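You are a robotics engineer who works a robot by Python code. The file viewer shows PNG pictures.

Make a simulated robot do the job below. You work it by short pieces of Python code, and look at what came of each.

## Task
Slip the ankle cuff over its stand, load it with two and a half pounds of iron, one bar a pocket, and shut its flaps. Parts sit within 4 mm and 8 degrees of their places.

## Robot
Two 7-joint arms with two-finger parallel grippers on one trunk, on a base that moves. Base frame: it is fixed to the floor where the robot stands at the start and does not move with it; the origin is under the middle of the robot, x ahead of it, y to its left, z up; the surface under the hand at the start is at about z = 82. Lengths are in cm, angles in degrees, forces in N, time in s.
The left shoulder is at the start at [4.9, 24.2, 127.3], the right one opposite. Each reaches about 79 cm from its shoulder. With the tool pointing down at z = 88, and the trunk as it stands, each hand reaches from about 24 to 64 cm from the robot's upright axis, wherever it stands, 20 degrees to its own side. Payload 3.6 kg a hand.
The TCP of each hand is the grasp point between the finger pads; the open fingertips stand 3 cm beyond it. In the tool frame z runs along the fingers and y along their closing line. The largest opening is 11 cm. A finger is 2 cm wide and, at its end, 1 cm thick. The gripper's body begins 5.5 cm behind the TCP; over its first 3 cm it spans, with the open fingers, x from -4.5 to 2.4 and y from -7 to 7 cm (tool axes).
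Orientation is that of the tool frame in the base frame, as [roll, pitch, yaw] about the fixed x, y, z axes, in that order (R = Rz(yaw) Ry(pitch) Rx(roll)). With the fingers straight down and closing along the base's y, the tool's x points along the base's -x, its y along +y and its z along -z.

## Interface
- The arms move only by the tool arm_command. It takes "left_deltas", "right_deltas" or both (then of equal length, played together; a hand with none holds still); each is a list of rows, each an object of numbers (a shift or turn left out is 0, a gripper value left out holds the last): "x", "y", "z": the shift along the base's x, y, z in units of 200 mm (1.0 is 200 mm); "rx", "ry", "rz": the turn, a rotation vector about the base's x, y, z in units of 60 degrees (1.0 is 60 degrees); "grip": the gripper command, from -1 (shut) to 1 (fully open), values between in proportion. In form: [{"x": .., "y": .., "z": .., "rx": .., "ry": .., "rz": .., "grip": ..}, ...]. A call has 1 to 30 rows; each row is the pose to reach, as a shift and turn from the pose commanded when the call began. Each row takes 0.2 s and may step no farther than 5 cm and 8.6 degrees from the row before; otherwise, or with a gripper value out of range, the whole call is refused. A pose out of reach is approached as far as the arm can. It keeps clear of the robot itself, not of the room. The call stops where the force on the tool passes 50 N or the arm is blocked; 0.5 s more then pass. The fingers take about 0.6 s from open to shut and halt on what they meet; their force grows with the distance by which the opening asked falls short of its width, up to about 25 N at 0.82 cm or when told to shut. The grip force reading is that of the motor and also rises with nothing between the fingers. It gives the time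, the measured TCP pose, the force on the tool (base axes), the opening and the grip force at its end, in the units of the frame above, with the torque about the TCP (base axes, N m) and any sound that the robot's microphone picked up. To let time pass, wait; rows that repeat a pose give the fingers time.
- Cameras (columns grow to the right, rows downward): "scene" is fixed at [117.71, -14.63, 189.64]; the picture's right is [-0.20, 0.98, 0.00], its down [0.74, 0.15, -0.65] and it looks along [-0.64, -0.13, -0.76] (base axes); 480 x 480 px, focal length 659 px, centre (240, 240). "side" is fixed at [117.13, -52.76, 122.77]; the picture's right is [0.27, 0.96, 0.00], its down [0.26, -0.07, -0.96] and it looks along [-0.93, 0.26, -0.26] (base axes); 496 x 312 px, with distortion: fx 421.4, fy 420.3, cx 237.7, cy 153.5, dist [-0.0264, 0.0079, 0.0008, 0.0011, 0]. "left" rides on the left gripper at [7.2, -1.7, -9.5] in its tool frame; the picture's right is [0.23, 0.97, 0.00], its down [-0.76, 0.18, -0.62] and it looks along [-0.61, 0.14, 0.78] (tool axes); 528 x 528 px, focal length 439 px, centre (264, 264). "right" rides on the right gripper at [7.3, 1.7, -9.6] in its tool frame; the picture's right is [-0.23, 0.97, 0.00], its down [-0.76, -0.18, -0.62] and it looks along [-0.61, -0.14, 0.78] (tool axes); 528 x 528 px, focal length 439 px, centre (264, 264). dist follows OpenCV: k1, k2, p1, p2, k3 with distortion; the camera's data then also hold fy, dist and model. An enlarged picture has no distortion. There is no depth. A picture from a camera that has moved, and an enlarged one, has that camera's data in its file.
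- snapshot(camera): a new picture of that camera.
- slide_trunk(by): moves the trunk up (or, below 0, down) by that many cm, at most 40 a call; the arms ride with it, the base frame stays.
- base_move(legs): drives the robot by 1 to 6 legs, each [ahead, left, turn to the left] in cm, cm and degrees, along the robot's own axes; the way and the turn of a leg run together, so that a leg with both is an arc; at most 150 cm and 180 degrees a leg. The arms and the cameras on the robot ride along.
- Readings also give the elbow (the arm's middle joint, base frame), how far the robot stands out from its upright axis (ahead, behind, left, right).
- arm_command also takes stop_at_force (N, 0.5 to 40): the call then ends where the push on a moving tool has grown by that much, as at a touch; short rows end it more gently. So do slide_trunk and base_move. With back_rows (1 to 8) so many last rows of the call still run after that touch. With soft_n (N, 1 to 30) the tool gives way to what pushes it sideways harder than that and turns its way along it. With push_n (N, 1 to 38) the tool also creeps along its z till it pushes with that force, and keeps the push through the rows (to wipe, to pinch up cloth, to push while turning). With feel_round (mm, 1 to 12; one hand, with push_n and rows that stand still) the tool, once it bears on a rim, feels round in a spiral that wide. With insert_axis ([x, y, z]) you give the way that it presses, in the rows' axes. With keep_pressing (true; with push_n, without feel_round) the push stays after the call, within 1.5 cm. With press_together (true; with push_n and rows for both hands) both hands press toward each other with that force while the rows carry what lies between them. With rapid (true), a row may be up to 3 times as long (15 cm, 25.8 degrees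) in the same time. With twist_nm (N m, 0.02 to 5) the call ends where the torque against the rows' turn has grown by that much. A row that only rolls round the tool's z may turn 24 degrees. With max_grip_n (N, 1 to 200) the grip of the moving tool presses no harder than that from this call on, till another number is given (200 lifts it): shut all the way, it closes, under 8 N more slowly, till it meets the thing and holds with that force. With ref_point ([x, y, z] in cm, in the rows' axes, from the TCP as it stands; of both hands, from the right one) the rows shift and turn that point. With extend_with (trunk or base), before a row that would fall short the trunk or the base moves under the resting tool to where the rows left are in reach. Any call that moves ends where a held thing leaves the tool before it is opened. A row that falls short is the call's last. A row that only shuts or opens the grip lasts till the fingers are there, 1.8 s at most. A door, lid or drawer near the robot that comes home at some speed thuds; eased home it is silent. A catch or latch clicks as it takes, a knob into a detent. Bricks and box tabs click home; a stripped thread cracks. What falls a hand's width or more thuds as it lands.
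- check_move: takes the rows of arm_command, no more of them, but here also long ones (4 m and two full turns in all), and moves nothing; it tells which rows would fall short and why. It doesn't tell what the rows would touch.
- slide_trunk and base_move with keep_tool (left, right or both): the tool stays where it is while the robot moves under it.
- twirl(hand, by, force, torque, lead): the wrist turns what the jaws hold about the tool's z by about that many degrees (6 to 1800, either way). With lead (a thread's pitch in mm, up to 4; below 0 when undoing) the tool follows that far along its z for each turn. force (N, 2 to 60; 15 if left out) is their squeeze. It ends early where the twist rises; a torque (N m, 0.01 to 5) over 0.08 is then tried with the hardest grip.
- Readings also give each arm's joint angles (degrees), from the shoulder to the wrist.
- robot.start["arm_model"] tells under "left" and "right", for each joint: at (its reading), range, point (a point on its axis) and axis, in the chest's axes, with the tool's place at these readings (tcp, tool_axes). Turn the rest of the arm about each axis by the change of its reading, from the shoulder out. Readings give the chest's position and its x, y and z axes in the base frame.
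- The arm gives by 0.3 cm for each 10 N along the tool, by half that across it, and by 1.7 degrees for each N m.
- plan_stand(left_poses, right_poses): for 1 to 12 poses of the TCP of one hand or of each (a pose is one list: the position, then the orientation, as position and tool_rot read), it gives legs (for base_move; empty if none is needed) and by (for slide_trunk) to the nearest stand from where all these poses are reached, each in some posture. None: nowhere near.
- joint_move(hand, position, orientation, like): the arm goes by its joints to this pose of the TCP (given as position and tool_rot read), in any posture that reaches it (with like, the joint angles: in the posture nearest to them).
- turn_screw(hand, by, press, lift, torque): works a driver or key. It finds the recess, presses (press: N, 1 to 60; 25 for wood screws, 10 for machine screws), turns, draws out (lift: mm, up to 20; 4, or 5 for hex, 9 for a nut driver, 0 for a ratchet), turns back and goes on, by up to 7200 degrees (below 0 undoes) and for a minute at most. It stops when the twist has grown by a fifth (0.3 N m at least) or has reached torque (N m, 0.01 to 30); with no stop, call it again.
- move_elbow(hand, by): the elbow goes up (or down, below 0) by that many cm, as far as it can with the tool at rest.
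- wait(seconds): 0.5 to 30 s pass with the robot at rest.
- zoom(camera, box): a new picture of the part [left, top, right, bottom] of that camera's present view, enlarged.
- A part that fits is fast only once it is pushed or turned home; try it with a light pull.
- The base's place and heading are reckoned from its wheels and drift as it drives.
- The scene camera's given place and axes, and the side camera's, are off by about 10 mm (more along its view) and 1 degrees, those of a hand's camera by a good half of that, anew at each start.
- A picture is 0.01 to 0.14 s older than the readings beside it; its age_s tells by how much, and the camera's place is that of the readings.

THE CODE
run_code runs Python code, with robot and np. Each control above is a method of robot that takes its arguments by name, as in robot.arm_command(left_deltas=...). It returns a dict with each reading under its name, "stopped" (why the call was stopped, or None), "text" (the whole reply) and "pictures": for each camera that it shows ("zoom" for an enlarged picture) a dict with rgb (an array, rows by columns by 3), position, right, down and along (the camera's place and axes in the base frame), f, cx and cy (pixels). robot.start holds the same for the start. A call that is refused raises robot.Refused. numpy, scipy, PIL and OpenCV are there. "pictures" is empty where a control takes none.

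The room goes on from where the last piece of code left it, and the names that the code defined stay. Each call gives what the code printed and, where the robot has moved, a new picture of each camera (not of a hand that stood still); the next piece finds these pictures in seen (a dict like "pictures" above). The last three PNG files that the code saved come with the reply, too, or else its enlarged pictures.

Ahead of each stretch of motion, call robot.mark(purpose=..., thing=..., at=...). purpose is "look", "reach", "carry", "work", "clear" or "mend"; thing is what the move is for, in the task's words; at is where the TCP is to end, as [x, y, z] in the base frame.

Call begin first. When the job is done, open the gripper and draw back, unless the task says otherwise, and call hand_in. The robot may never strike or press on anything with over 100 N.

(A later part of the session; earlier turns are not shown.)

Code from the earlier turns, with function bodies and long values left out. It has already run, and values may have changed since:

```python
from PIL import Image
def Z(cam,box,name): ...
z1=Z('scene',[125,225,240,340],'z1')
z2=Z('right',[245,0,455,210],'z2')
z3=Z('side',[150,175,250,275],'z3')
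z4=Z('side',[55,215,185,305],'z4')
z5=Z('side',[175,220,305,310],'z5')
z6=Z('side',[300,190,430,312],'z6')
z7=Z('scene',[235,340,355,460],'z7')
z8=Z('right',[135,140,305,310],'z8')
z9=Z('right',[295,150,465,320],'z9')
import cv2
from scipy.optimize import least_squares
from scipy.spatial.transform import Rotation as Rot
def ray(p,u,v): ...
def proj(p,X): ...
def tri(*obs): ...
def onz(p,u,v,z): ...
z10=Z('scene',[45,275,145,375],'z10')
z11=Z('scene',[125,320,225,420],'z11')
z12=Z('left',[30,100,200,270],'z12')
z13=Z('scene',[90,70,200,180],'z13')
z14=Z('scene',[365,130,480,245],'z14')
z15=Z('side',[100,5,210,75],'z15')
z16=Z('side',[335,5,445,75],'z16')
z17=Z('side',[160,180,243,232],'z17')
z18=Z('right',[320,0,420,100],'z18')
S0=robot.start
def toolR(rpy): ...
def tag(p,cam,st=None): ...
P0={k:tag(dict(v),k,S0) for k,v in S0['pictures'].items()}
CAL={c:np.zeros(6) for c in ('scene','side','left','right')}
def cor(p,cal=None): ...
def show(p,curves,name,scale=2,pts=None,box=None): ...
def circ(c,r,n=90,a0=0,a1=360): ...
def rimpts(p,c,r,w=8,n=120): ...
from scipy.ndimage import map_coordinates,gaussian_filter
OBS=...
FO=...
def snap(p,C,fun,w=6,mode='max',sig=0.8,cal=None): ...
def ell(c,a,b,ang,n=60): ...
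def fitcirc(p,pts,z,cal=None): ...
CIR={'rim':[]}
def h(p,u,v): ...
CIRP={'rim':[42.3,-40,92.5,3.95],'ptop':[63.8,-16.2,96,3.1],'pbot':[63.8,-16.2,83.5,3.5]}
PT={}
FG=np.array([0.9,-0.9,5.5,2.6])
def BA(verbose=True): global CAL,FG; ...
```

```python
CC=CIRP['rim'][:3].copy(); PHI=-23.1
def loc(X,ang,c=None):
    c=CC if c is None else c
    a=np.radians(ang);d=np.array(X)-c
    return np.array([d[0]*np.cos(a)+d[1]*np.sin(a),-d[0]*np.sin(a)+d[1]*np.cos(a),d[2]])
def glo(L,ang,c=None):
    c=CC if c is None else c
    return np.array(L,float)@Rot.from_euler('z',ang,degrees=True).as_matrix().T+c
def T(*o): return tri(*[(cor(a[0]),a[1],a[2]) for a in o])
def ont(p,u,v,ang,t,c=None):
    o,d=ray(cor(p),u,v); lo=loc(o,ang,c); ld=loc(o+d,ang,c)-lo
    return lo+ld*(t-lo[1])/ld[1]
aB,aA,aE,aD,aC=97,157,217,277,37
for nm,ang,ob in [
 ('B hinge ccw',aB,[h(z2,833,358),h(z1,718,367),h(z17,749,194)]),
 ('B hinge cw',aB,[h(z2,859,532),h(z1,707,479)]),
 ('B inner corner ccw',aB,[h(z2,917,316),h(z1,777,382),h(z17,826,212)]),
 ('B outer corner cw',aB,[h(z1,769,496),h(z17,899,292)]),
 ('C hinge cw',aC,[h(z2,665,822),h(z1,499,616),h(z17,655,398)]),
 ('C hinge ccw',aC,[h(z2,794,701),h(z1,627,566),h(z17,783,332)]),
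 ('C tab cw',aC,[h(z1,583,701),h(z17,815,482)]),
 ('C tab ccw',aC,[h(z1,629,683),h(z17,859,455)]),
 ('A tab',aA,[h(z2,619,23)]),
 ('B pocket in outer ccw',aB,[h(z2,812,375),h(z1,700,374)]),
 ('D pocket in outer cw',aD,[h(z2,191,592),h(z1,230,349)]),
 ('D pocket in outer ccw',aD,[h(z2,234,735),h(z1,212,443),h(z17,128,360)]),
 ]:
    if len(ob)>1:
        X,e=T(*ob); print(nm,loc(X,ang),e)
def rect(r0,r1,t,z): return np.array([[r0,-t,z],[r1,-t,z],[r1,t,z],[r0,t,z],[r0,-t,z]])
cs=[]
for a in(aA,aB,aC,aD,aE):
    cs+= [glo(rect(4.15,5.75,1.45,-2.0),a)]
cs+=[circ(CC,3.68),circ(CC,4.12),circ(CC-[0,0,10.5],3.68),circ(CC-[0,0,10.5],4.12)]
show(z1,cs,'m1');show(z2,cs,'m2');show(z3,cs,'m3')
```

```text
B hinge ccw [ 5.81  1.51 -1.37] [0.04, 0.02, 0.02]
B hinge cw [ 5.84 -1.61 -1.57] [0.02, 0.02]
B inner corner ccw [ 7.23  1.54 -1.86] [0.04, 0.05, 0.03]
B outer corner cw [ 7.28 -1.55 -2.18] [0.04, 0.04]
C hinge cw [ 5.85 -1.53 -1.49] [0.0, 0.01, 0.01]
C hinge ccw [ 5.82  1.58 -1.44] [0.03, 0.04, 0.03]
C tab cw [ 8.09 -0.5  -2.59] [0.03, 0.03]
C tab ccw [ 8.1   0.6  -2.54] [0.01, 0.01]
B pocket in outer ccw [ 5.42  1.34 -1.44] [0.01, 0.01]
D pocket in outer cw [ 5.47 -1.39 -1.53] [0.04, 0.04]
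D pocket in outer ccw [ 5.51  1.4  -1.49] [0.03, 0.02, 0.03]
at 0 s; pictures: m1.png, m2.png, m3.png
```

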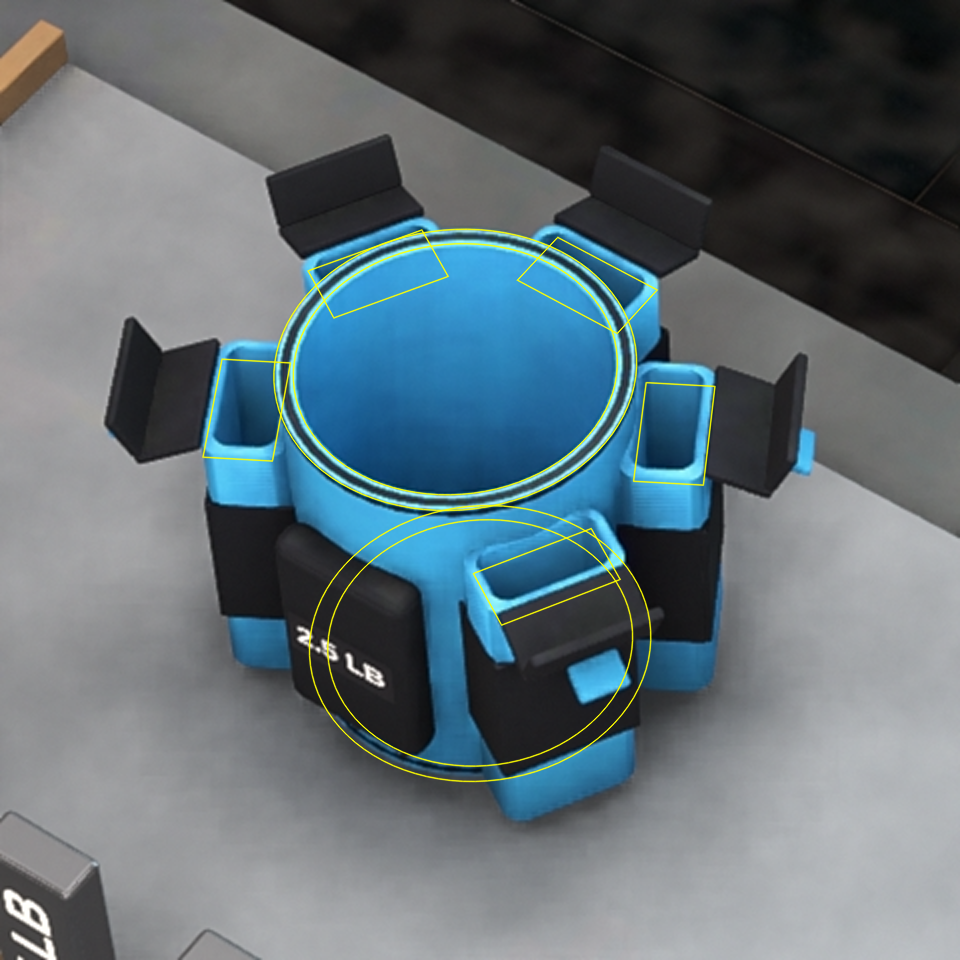

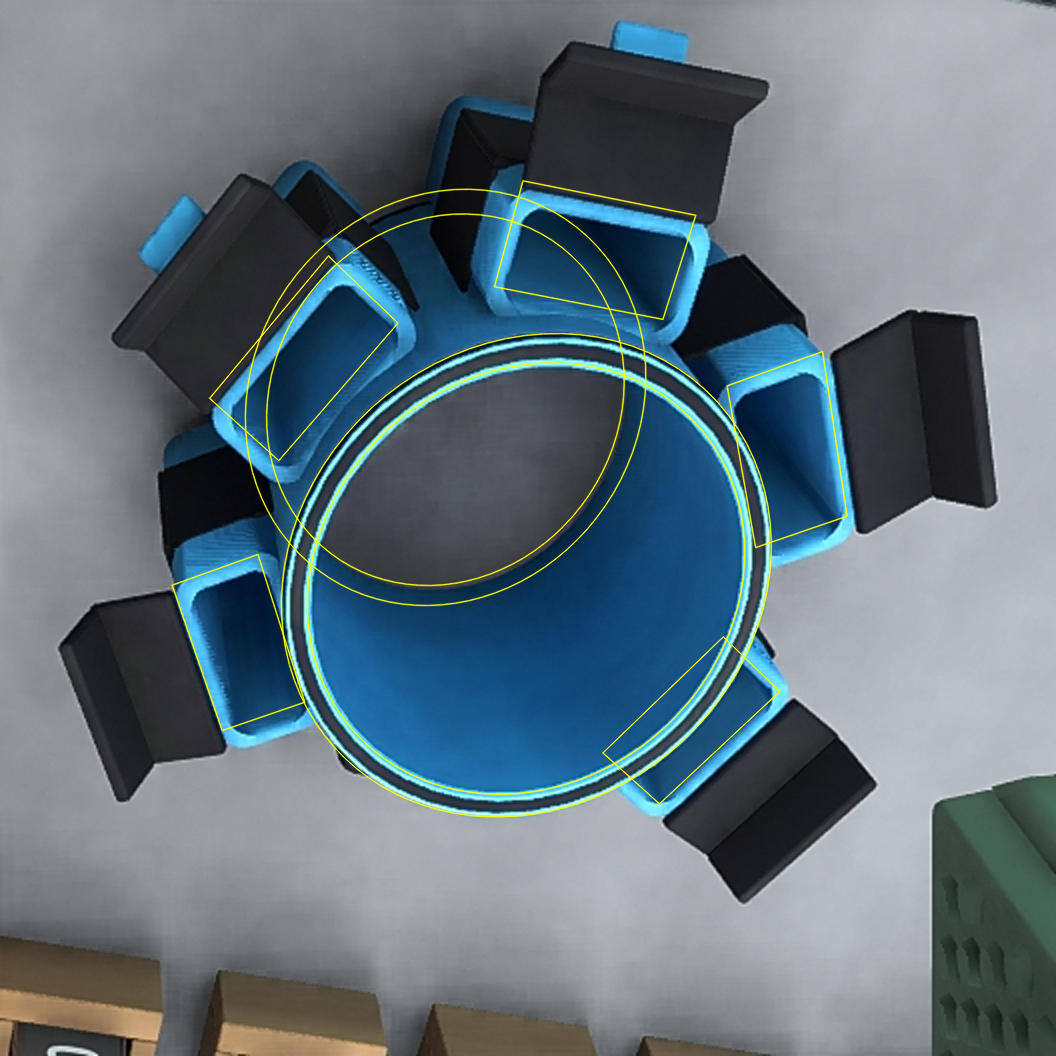

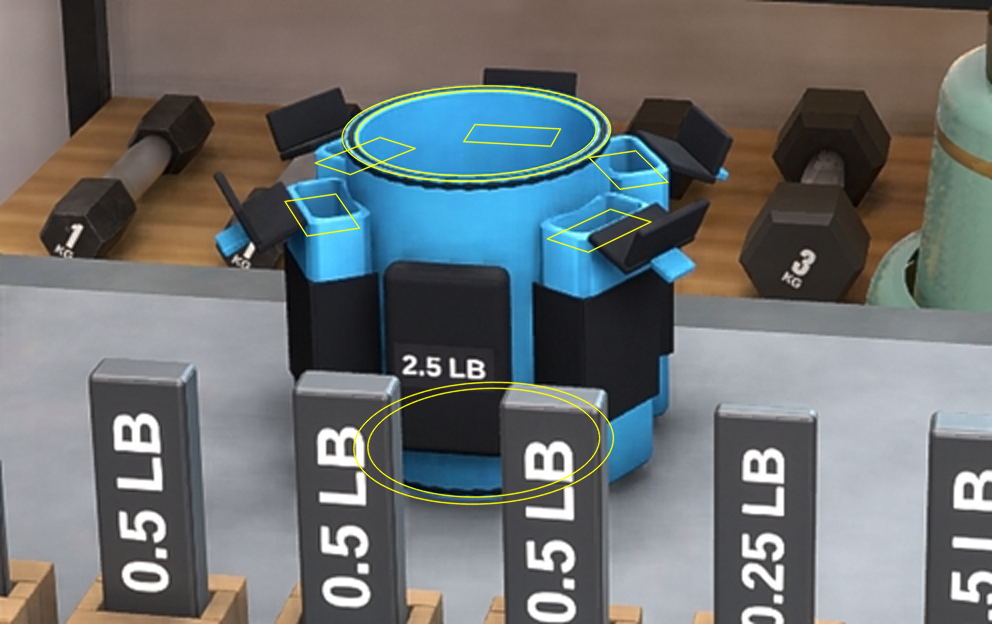

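```python
def ortho(p,c,ang,z,ext,ppc=120,grid=0.5):
    # top-down view of the plane z; picture x = local r (ang), picture up = local t
    (r0,r1),(t0,t1)=ext
    R,Tt=np.meshgrid(np.arange(r0,r1,1/ppc),np.arange(t1,t0,-1/ppc))
    X=glo(np.stack([R.ravel(),Tt.ravel(),np.zeros(R.size)],1),ang,np.array([c[0],c[1],z]))
    uv=proj(cor(p),X).astype(np.float32)-.5
    im=cv2.remap(p['rgb'],uv[:,0].reshape(R.shape),uv[:,1].reshape(R.shape),cv2.INTER_CUBIC)
    im=(255*(im/255.)**0.75).astype(np.uint8)
    if grid:
        for r in np.arange(np.ceil(r0/grid)*grid,r1,grid):
            for t in np.arange(np.ceil(t0/grid)*grid,t1,grid):
                u,v=int(round((r-r0)*ppc)),int(round((t1-t)*ppc))
                cv2.circle(im,(u,v),2 if (abs(r%1)<1e-6 and abs(t%1)<1e-6) else 1,(255,255,0) if abs(t)>1e-6 else (255,0,0),-1)
            if abs(r%1)<1e-6: cv2.putText(im,'%d'%r,(int((r-r0)*ppc)-4,12),0,.45,(255,255,255),1)
    return im
def save(ims,name): Image.fromarray(np.hstack(ims) if isinstance(ims,list) else ims).save(name+'.png')
save([ortho(z18,CC,aA,CC[2]-1.5,((3,7),(-2.5,2.5))),ortho(z2,CC,aE,CC[2]-1.5,((3,7),(-2.5,2.5)))],'o1')
save([ortho(z8,PT['b3'],PHI,PT['b3'][2],((-1.5,1.5),(-2,2))),ortho(z10,PT['b3'],PHI,PT['b3'][2],((-1.5,1.5),(-2,2))),ortho(z8,PT['b1'],PHI,PT['b3'][2],((-1.5,1.5),(-2,2)))],'o2')
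bs=np.array([PT['b%d'%i] for i in range(1,8)]);d=bs[-1]-bs[0];print(np.degrees(np.arctan2(d[1],d[0]))-90,np.linalg.norm(d)/6)
# holder heights
for nm,ob in [('holder3 top front right',[(z10,335,331),(z4,363,216)]),('holder3 bottom front right',[(z10,341,365),(z4,365,262)]),('holder7 top front right',[(z11,402,394),(z5,420,226)]),('holder7 bottom',[(z11,404,428),(z5,416,284)])]:
    print(nm,T(*ob))
print('table near edge',onz(cor(P0['scene']),93,195,82.3),onz(cor(P0['scene']),479,398,82.3))
print(robot.start['arm_model']['right'])
```

```text
-22.96198800989893 5.392192769530406
holder3 top front right (array([ 54.62, -49.16,  85.25]), [0.04, 0.04])
holder3 bottom front right (array([ 54.69, -49.21,  82.86]), [0.02, 0.02])
holder7 top front right (array([ 63.38, -29.19,  85.99]), [0.02, 0.02])
holder7 bottom (array([ 63.19, -29.21,  82.94]), [0.01, 0.01])
table near edge [ 14.69 -67.57  82.3 ] [51.42 18.56 82.3 ]
{'at': [66.12, 85.18, -35.21, 112.25, 163.86, -154.47, 93.29], 'range': [[-66.0, 170.0], [-23.0, 147.0], [-147.0, 147.0], [2.0, 144.0], [-164.0, 164.0], [-164.0, 164.0], [-172.0, 172.0]], 'point': [[1.94, -17.34, 0.03], [1.94, -24.14, 0.03], [2.66, -33.47, -0.29], [6.84, -55.09, 0.48], [15.02, -53.84, 5.46], [29.97, -45.57, 15.05], [30.41, -45.58, 9.56]], 'axis': [[0.0, -1.0, 0.0002], [-0.4044, -0.0002, -0.9146], [0.0769, -0.9965, -0.0338], [-0.5114, -0.0685, 0.8566], [0.7631, 0.4222, 0.4893], [0.9022, 0.0506, -0.4284], [0.0813, -0.0018, -0.9967]], 'slides': [False, False, False, False, False, False, False], 'tcp': [31.51, -45.6, -3.89], 'tool_axes': [[-0.9967, -0.0019, -0.0812], [-0.0018, 1.0, -0.0019], [0.0813, -0.0018, -0.9967]]}
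at 0 s; pictures: o1.png, o2.png
```

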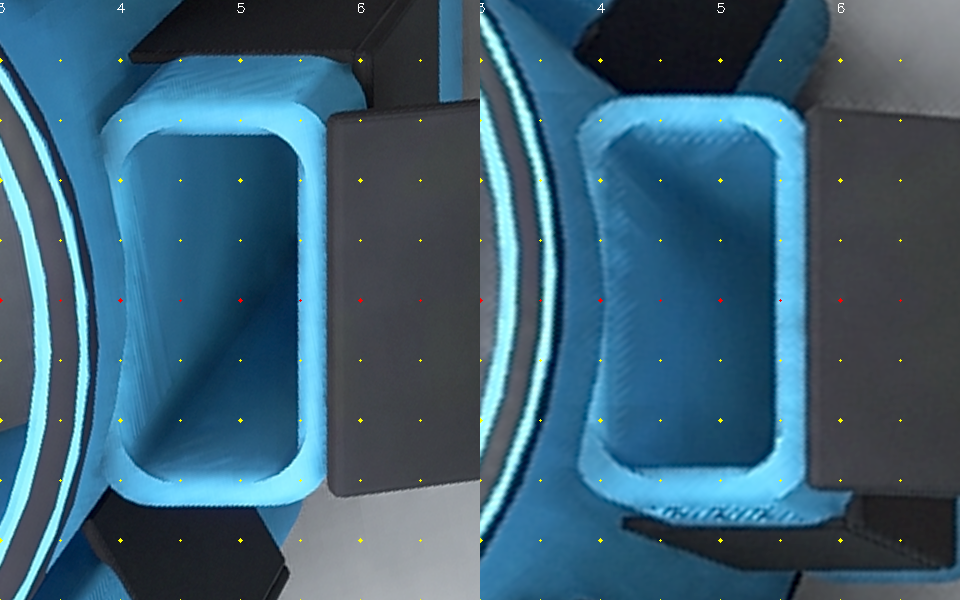

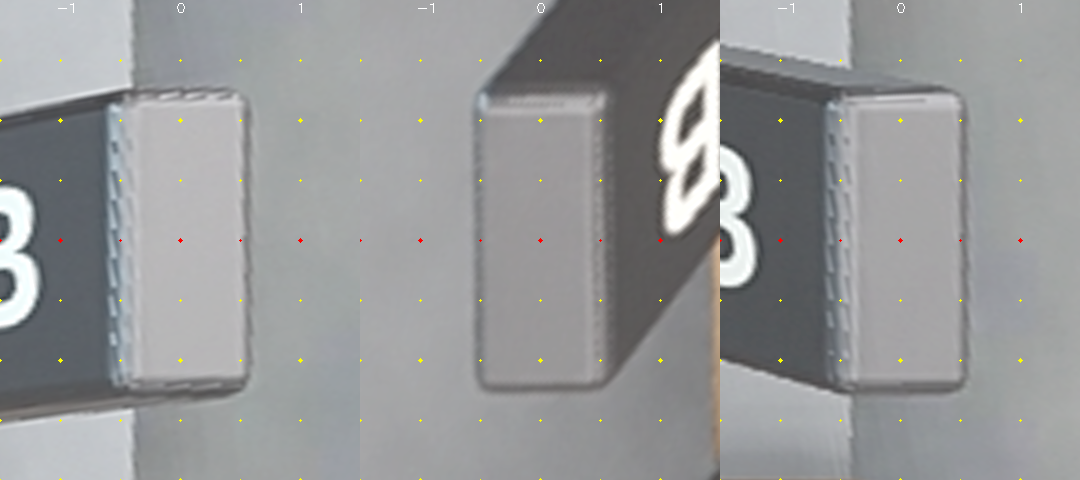

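```python
R0=np.diag([-1.,1,-1])
def RZ(a): return Rot.from_euler('z',a,degrees=True).as_matrix()
def RY(psi): return RZ(psi)@R0
ST=S0
CMD={'p':np.array(S0['right_position'],float),'R':toolR(S0['right_tool_rot']),'g':1.0}
def row(p,R,g=None):
    d=(np.array(p)-CMD['p'])/20; rv=np.degrees(Rot.from_matrix(R@CMD['R'].T).as_rotvec())/60
    r=dict(x=float(d[0]),y=float(d[1]),z=float(d[2]),rx=float(rv[0]),ry=float(rv[1]),rz=float(rv[2]))
    if g is not None: r['grip']=float(g)
    return r
def chk(L):
    r=robot.check_move(right_deltas=[row(p,RY(a)) for p,a in L]); return r['text']
SC=CIRP['ptop'][:2].copy()
def pk(a,r,z): return np.array([SC[0]+r*np.cos(np.radians(a)),SC[1]+r*np.sin(np.radians(a)),z])
print(chk([([41.08,-39.54,95.1],-23),([41.08,-39.54,109],-23),([*SC,109],-23),([*SC,95.7],-23)]))
for a,psi in[(157,-23),(217,37),(277,97),(277,-83),(97,-83),(97,97),(37,37),(337,-23),(127,-53),(67,67),(307,-53)]:
    print(a,psi,chk([([57,-40,104],-23),(pk(a,5.1,104),psi),(pk(a,5.1,95),psi),(pk(a,7.5,94.5),psi)]))
print(chk([([48.6,-60.2,104],-23),([48.6,-60.2,94],-23),([48.6,-60.2,104],-23),([52.8,-50.3,104],-23),([52.8,-50.3,94],-23),([61.2,-30.5,104],-23),([61.2,-30.5,94],-23)]))
```

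```text
every row is in reach
157 -23 every row is in reach
217 37 every row is in reach
277 97 every row is in reach
277 -83 every row is in reach
97 -83 every row is in reach
97 97 every row is in reach
37 37 right hand would fall short: row 2, 3, 4 (row 2: the arm is stretched; short by 1.7 cm and 3.0 degrees; the last pose is in reach with the trunk moved by -25.0 cm; with extend_with the robot looks for a place from which the rows are in reach)
337 -23 right hand would fall short: row 2, 3, 4 (row 2: the arm is stretched; short by 1.2 cm and 0.0 degrees; the last pose is in reach with the trunk moved by -10.0 cm; with extend_with the robot looks for a place from which the rows are in reach)
127 -53 every row is in reach
67 67 right hand would fall short: row 3, 4 (row 3: the arm is stretched; short by 2.3 cm and 0.0 degrees; the last pose is in reach with the trunk moved by -5.0 cm; with extend_with the robot looks for a place from which the rows are in reach)
307 -53 right hand would fall short: row 4 (row 4: the arm is stretched; short by 2.5 cm and 0.0 degrees; the last pose is in reach with the trunk moved by -15.0 cm; with extend_with the robot looks for a place from which the rows are in reach)
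every row is in reach
at 0 s; pictures: scene, side
```

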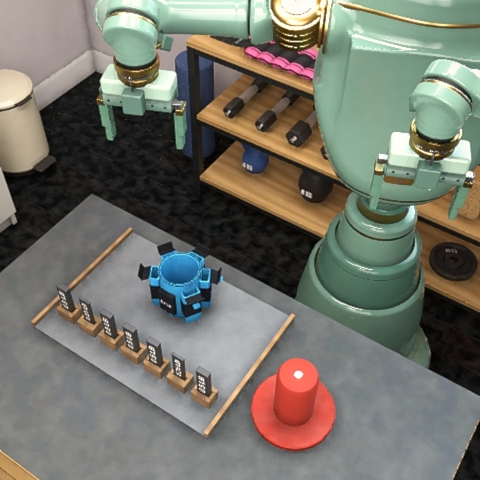

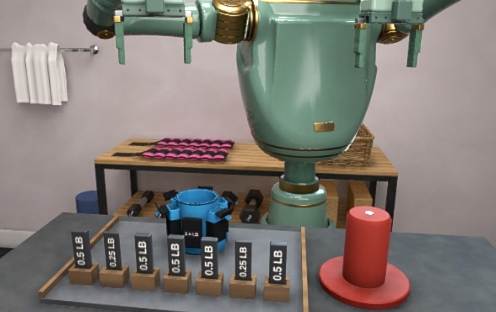

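```python
def chk2(L,th,sh=(0,0)):
    return chk([(RZ(-th)@(np.array(p,float)-[sh[0],sh[1],0]),a-th) for p,a in L])
for th,sh in[(13,(0,0)),(13,(3,0)),(18,(0,0))]:
    print('---',th,sh, RZ(th)@np.array(S0['right_position'])+[sh[0],sh[1],0], RZ(th)@np.array(S0['left_position'])+[sh[0],sh[1],0])
    print(chk2([([41.08,-39.54,95.1],7),([41.08,-39.54,109],7),([*SC,109],7),([*SC,95.7],7)],th,sh))
    for a,psi in[(157,-23),(217,37),(277,97),(277,-83),(97,-83),(97,97),(37,37),(337,-23),(127,-53),(67,67),(307,-53)]:
        print(a,psi,chk2([([57,-40,104],-23),(pk(a,5.1,105),psi),(pk(a,5.1,95),psi),(pk(a,8,94),psi)],th,sh)[:130])
    print(chk2([([48.6,-60.2,104],-23),([48.6,-60.2,94],-23),([48.6,-60.2,104],-23),([52.8,-50.3,104],-23),([52.8,-50.3,94],-23),([61.2,-30.5,104],-23),([61.2,-30.5,94],-23)],th,sh))
```

```text
--- 13 (0, 0) [ 43.44 -36.84 120.9 ] [ 40.25   8.52 120.05]
every row is in reach
157 -23 every row is in reach
217 37 every row is in reach
277 97 every row is in reach
277 -83 every row is in reach
97 -83 every row is in reach
97 97 every row is in reach
37 37 every row is in reach
337 -23 every row is in reach
127 -53 every row is in reach
67 67 every row is in reach
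307 -53 every row is in reach
every row is in reach
--- 13 (3, 0) [ 46.44 -36.84 120.9 ] [ 43.25   8.52 120.05]
every row is in reach
157 -23 every row is in reach
217 37 every row is in reach
277 97 every row is in reach
277 -83 every row is in reach
97 -83 every row is in reach
97 97 every row is in reach
37 37 every row is in reach
337 -23 every row is in reach
127 -53 every row is in reach
67 67 every row is in reach
307 -53 every row is in reach
every row is in reach
--- 18 (0, 0) [ 46.49 -32.92 120.9 ] [ 39.36  12.   120.05]
every row is in reach
157 -23 every row is in reach
217 37 every row is in reach
277 97 every row is in reach
277 -83 every row is in reach
97 -83 every row is in reach
97 97 every row is in reach
37 37 every row is in reach
337 -23 every row is in reach
127 -53 every row is in reach
67 67 every row is in reach
307 -53 every row is in reach
every row is in reach
at 0 s; pictures: scene, side
```

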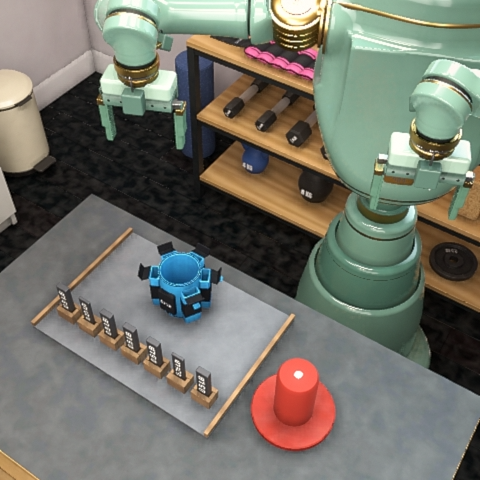

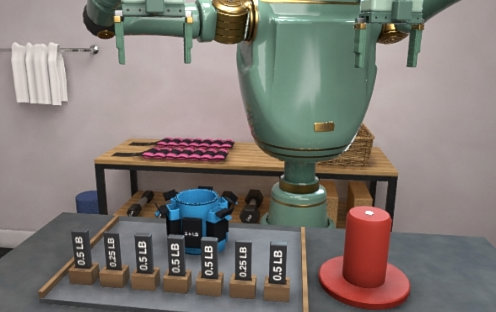

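```python
robot.mark(purpose='reach',thing='ankle cuff',at=[44.1,-36.1,120.9])
S1=robot.base_move(legs=[[0,0,14]])
print(S1['text'])
```

```text
clock: 1.3
left_position: [40.11, 9.01, 120.11]
left_tool_rot: [-179.9, 0.0, -166.1]
left_contact_force: [-0.7, -0.7, 0.2]
left_torque: [-0.04, 0.01, 0.01]
left_opening: 11.02
left_gripper_force: 0.1
left_joint angles: [115.5, 11.2, -93.4, 93.2, 145.5, -109.0, 116.3]
left_elbow: [26.53, 34.77, 138.21]
right_position: [44.01, -36.21, 120.96]
right_tool_rot: [-180.0, 0.0, -166.1]
right_contact_force: [0.1, 0.4, -0.2]
right_torque: [-0.04, -0.04, -0.01]
right_opening: 11.0
right_gripper_force: 0.0
right_joint angles: [66.4, 85.1, -35.4, 112.2, 164.2, -154.8, 93.6]
right_elbow: [22.69, -51.05, 127.3]
trunk travel left (down, up): [-38.8, 37.5]
robot x, y, heading: [0.08, 0.06, 13.9]
stands out: [46.9, 29.3, 32.8, 61.7]
chest position: [2.95, 0.56, 127.48]
chest axes: [[0.968, 0.2378, -0.0806], [-0.2385, 0.9711, 0.0007], [0.0784, 0.0185, 0.9968]]
at 1 s; pictures: scene, right, left, side
```

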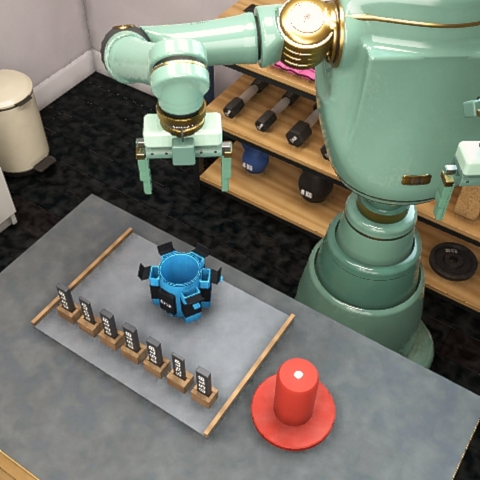

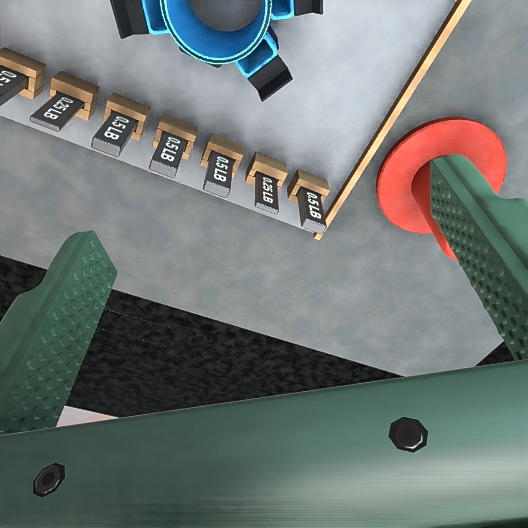

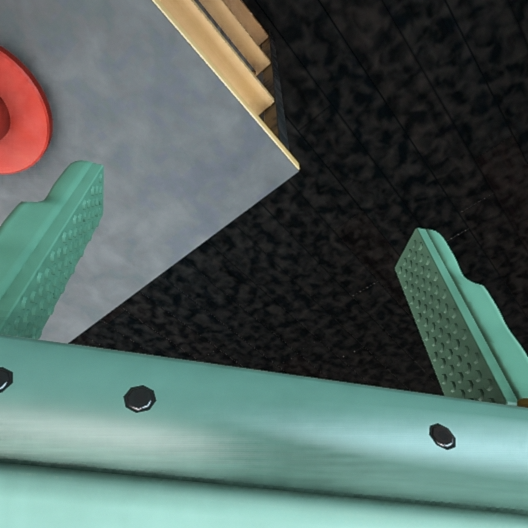

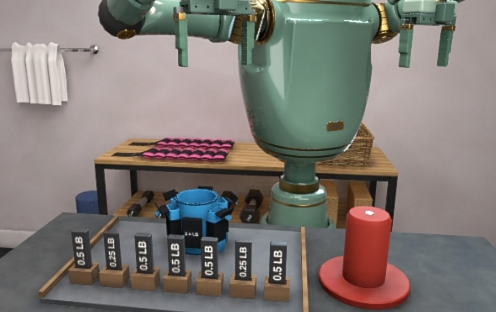

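```python
ST=S1
def ZZ(cam,box):
    r=robot.zoom(camera=cam,box=[float(b) for b in box]); p=dict(r['pictures']['zoom'])
    return tag(p,cam,r if cam+'_position' in r else ST)
def cross(X,s=.15): 
    X=np.array(X);return [np.array([X-[s,0,0],X+[s,0,0]]),np.array([X-[0,s,0],X+[0,s,0]])]
def bartop(X,ang=-23,th=.6): return glo(rect(-th,th,1.27,0),ang,np.array(X))
def barcs():
    return [bartop(PT['b%d'%i],-23,.3 if i in(2,6) else .6) for i in range(1,8)]
y1=ZZ('right',[20,30,200,210]); y2=ZZ('right',[170,70,350,250]); y3=ZZ('right',[130,0,310,180])
print(seen['scene']['position'],seen['scene']['right'])
cs=barcs()+[circ(CC,3.9)]+sum([cross(PT[n]) for n in('Cccw','Ccw','Dccw','Bcw')],[])
show(y1,cs,'a1');show(y2,cs,'a2');show(y3,cs,'a3')
```

```text
[117.71 -14.63 189.64] [-0.2   0.98  0.  ]
at 1 s; pictures: a1.png, a2.png, a3.png
```

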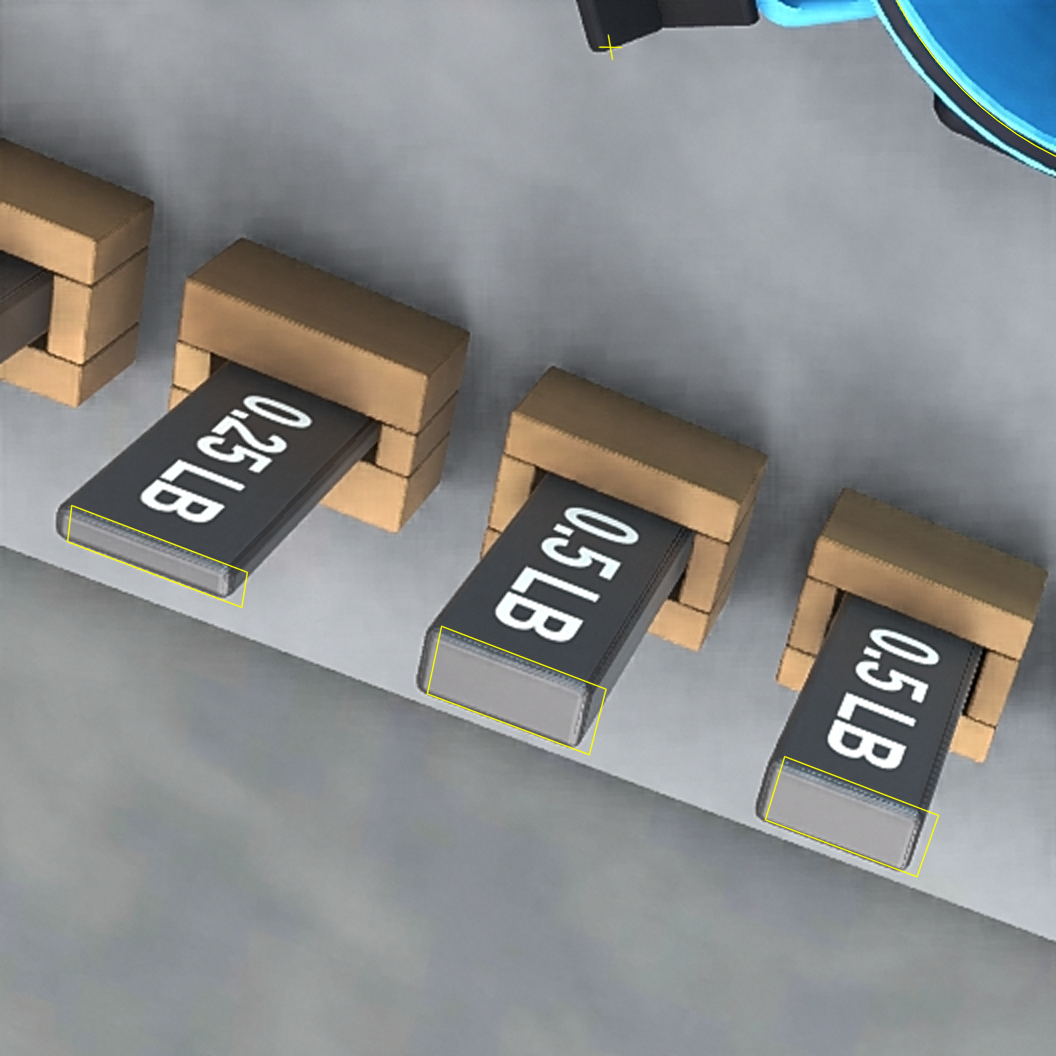

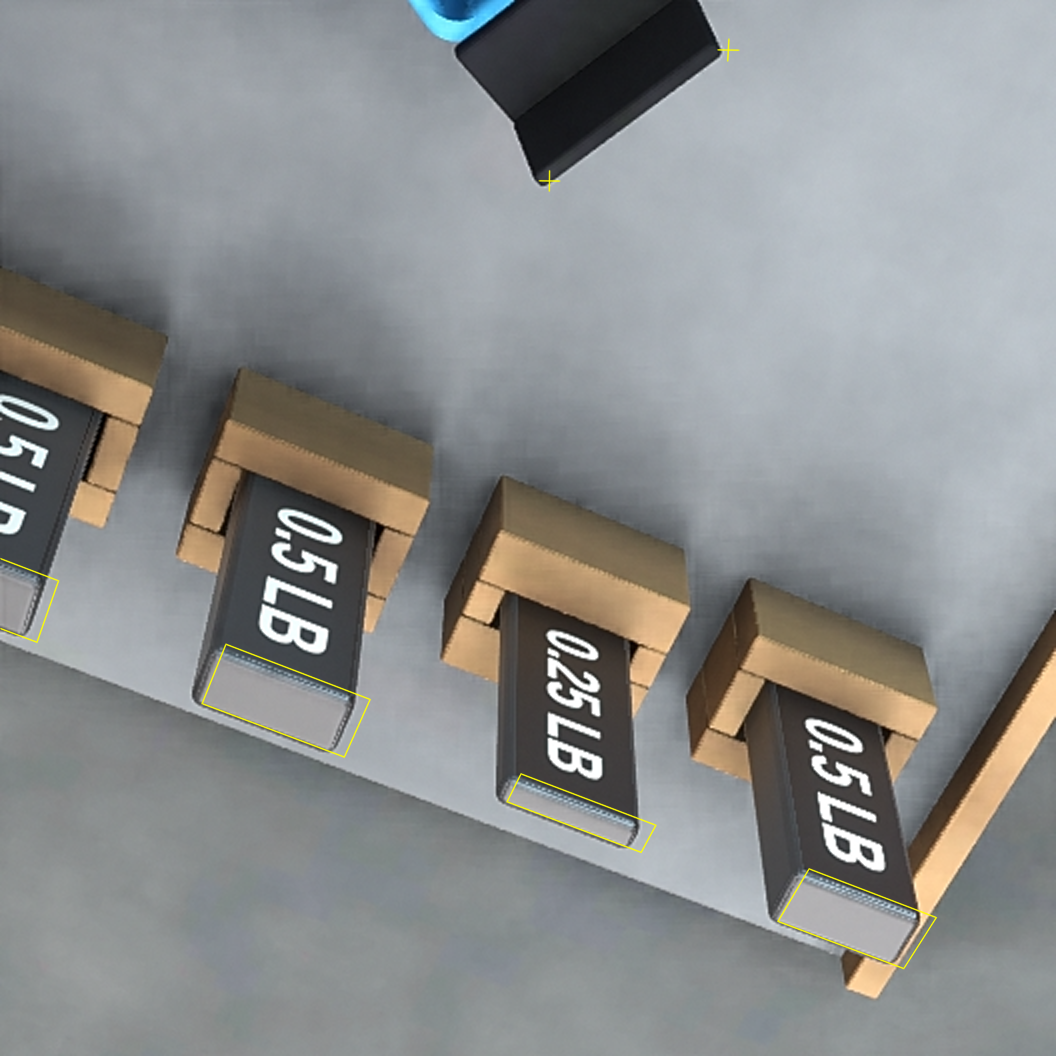

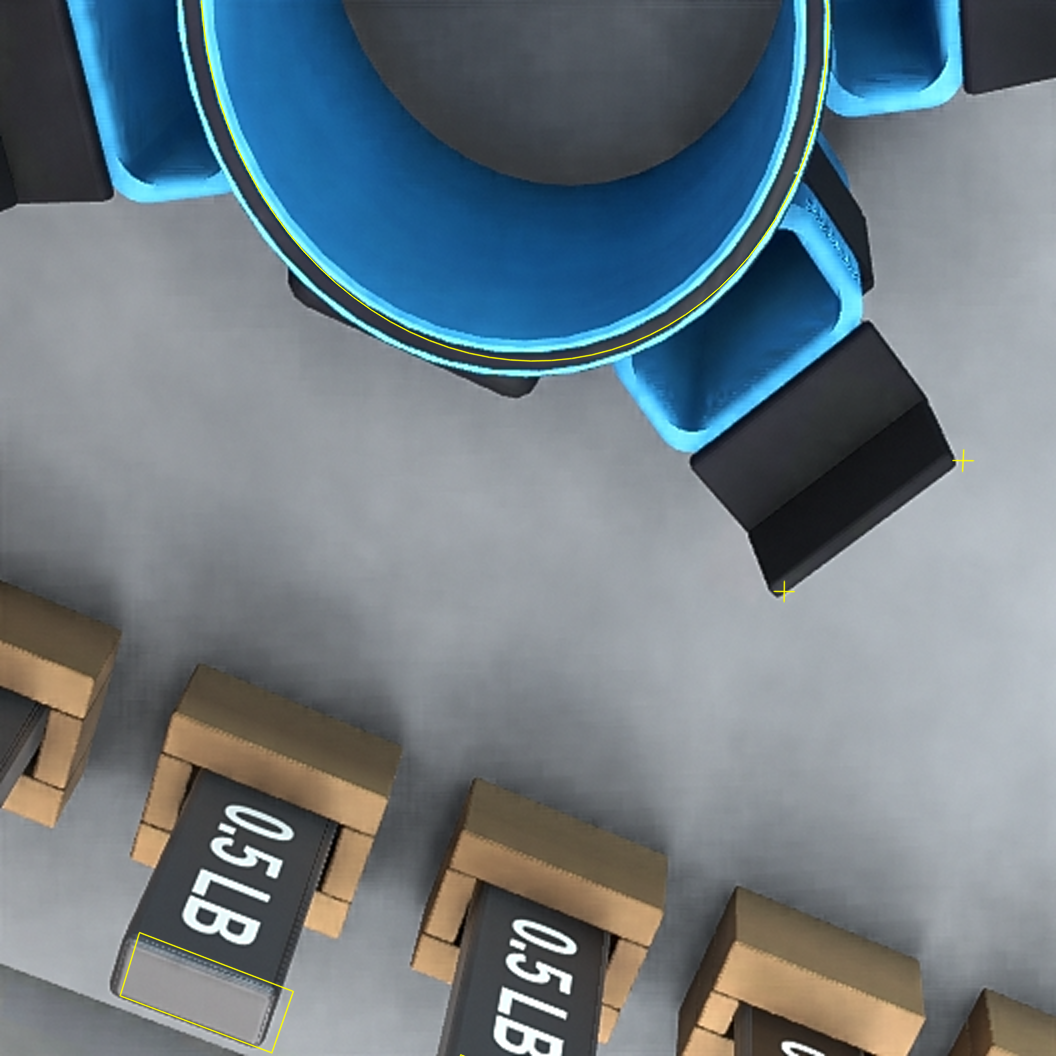

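```python
from scipy.spatial.transform import Slerp
def sync(st):
    CMD['p']=np.array(st['right_position'],float); CMD['R']=toolR(st['right_tool_rot'])
sync(S1)
def G(open_cm): return float(np.clip(open_cm/5.5-1,-1,1))
def plan(wps,v=3.6,w=7.5,rnd=3.0,nmin=3):
    """wps: list of (pos,R,grip). Rounded polyline, eased in and out."""
    P=[CMD['p']]+[np.array(a[0],float) for a in wps]; Rs=[CMD['R']]+[a[1] for a in wps]; g=[CMD['g']]
    for a in wps: g.append(g[-1] if a[2] is None else a[2])
    rv=[np.zeros(3)]
    for a,b in zip(Rs[:-1],Rs[1:]): rv.append(np.degrees(Rot.from_matrix(b@CMD['R'].T).as_rotvec()))
    Q=np.array([np.r_[p,r,x] for p,r,x in zip(P,rv,g)])
    def dist(a,b): return np.hypot(np.linalg.norm(a[...,:3]-b[...,:3],axis=-1),np.linalg.norm(a[...,3:6]-b[...,3:6],axis=-1)*v/w*.8)+1e-6
    D=[Q[0]]
    for i in range(1,len(Q)-1):
        rr=wps[i-1][3] if len(wps[i-1])>3 else rnd
        la,lb=dist(Q[i],Q[i-1]),dist(Q[i],Q[i+1])
        a=Q[i]+(Q[i-1]-Q[i])*min(.5,rr/la); b=Q[i]+(Q[i+1]-Q[i])*min(.5,rr/lb)
        for t in np.linspace(0,1,15): D.append((1-t)**2*a+2*t*(1-t)*Q[i]+t*t*b)
    D.append(Q[-1]); D=np.array(D); s=np.r_[0,np.cumsum(dist(D[1:],D[:-1]))]
    n=nmin
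    while True:
        e=min(3,n/2); t=np.linspace(0,n,2001); vel=np.sin(np.pi/2*np.clip(np.minimum(t,n-t)/e,0,1)); c=np.r_[0,np.cumsum((vel[1:]+vel[:-1])/2)]; c/=c[-1]
        u=np.interp(np.arange(0,n+1),t,c)*s[-1]
        X=np.stack([np.interp(u,s,D[:,k]) for k in range(7)],1); d=np.diff(X,axis=0)
        if np.linalg.norm(d[:,:3],axis=1).max()<=v and np.linalg.norm(d[:,3:6],axis=1).max()<=w: break
        n+=1
    return [(x[:3],Rot.from_rotvec(np.radians(x[3:6])).as_matrix()@CMD['R'],float(np.clip(x[6],-1,1))) for x in X[1:]]
def rep(r):
    print('t',r['clock'],'stopped',r['stopped'],'| pos',r['right_position'],'rot',r['right_tool_rot'],'| F',r['right_contact_force'],'T',r['right_torque'],'| open',r['right_opening'],r['right_gripper_force'],'| cmd',CMD['p'])
    ex=[l for l in r['text'].split('\n') if not l.startswith(('left_','right_','clock','trunk travel','robot x','stands out','chest'))]
    if ex: print('   ',ex)
def run(poses,**kw):
    global ST
    assert len(poses)<=30,len(poses)
    r=robot.arm_command(right_deltas=[row(*a) for a in poses],**kw); ST=r
    if poses[-1][2] is not None: CMD['g']=poses[-1][2]
    if r['stopped'] or any(k in kw for k in('soft_n','push_n')): sync(r)
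    else: CMD['p']=np.array(poses[-1][0],float); CMD['R']=poses[-1][1]
    rep(r); return r
def go(wps,v=3.6,w=7.5,rnd=3.0,nmin=3,**kw): return run(plan(wps,v,w,rnd,nmin),**kw)
tgt=np.array([41.1,-39.65,99.5])
robot.mark(purpose='reach',thing='ankle cuff',at=[41.1,-39.65,95.1])
S2=go([(tgt+[0,0,5],RY(7),G(10)),(tgt,RY(7),G(9.8))])
print(S2['right_joint angles'],S2['chest position'],S2['robot x, y, heading'])
```

```text
t 4.1 stopped None | pos [41.02, -39.68, 99.58] rot [-179.7, -0.3, -173.1] | F [0.2, 0.3, 1.0] T [0.01, -0.01, -0.01] | open 9.89 0.0 | cmd [ 41.1  -39.65  99.5 ]
    ["right joints allow a turn about the tool's z of: [120.0, -220.0]"]
[45.4, 98.2, -62.5, 117.4, 108.5, -80.9, 51.8] [2.93, 0.72, 127.34] [0.08, 0.06, 13.8]
at 4 s; pictures: scene, right, side
```

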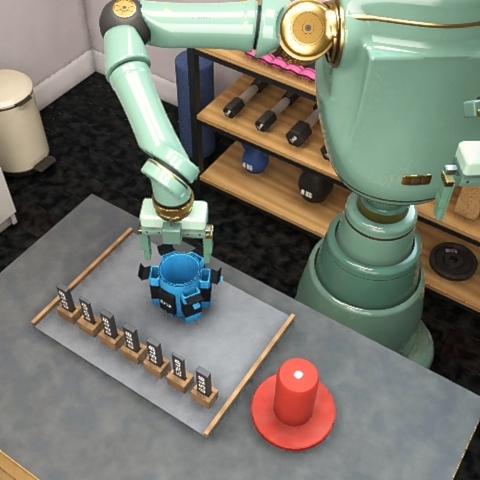

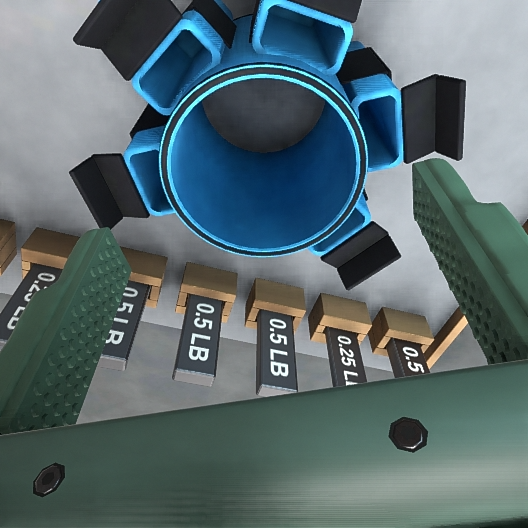

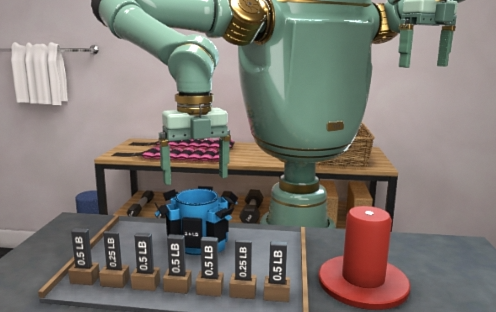

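```python
def fing(st,hd='right',z0=-1):
    cs=[];R=toolR(st[hd+'_tool_rot']);p=np.array(st[hd+'_position']);o=st[hd+'_opening']/2+FG[2]-5.5
    for s in(-1,1):
        cs.append(p+np.array([[FG[0],s*o,z0],[FG[0],s*o,FG[3]],[FG[1],s*o,FG[3]],[FG[1],s*o,z0]])@R.T)
    return cs
x1=ZZ('right',[60,0,470,410]); x2=ZZ('scene',[130,205,230,305]); x3=ZZ('side',[145,135,255,205])
cs=barcs()+[circ(CC,3.9)]+sum([cross(PT[n]) for n in PT if n[0] in 'ABCDE'],[])+fing(S2)
show(x1,cs,'a1');show(x2,cs,'a2');show(x3,cs,'a3')
```

```text
at 4 s; pictures: a1.png, a2.png, a3.png
```

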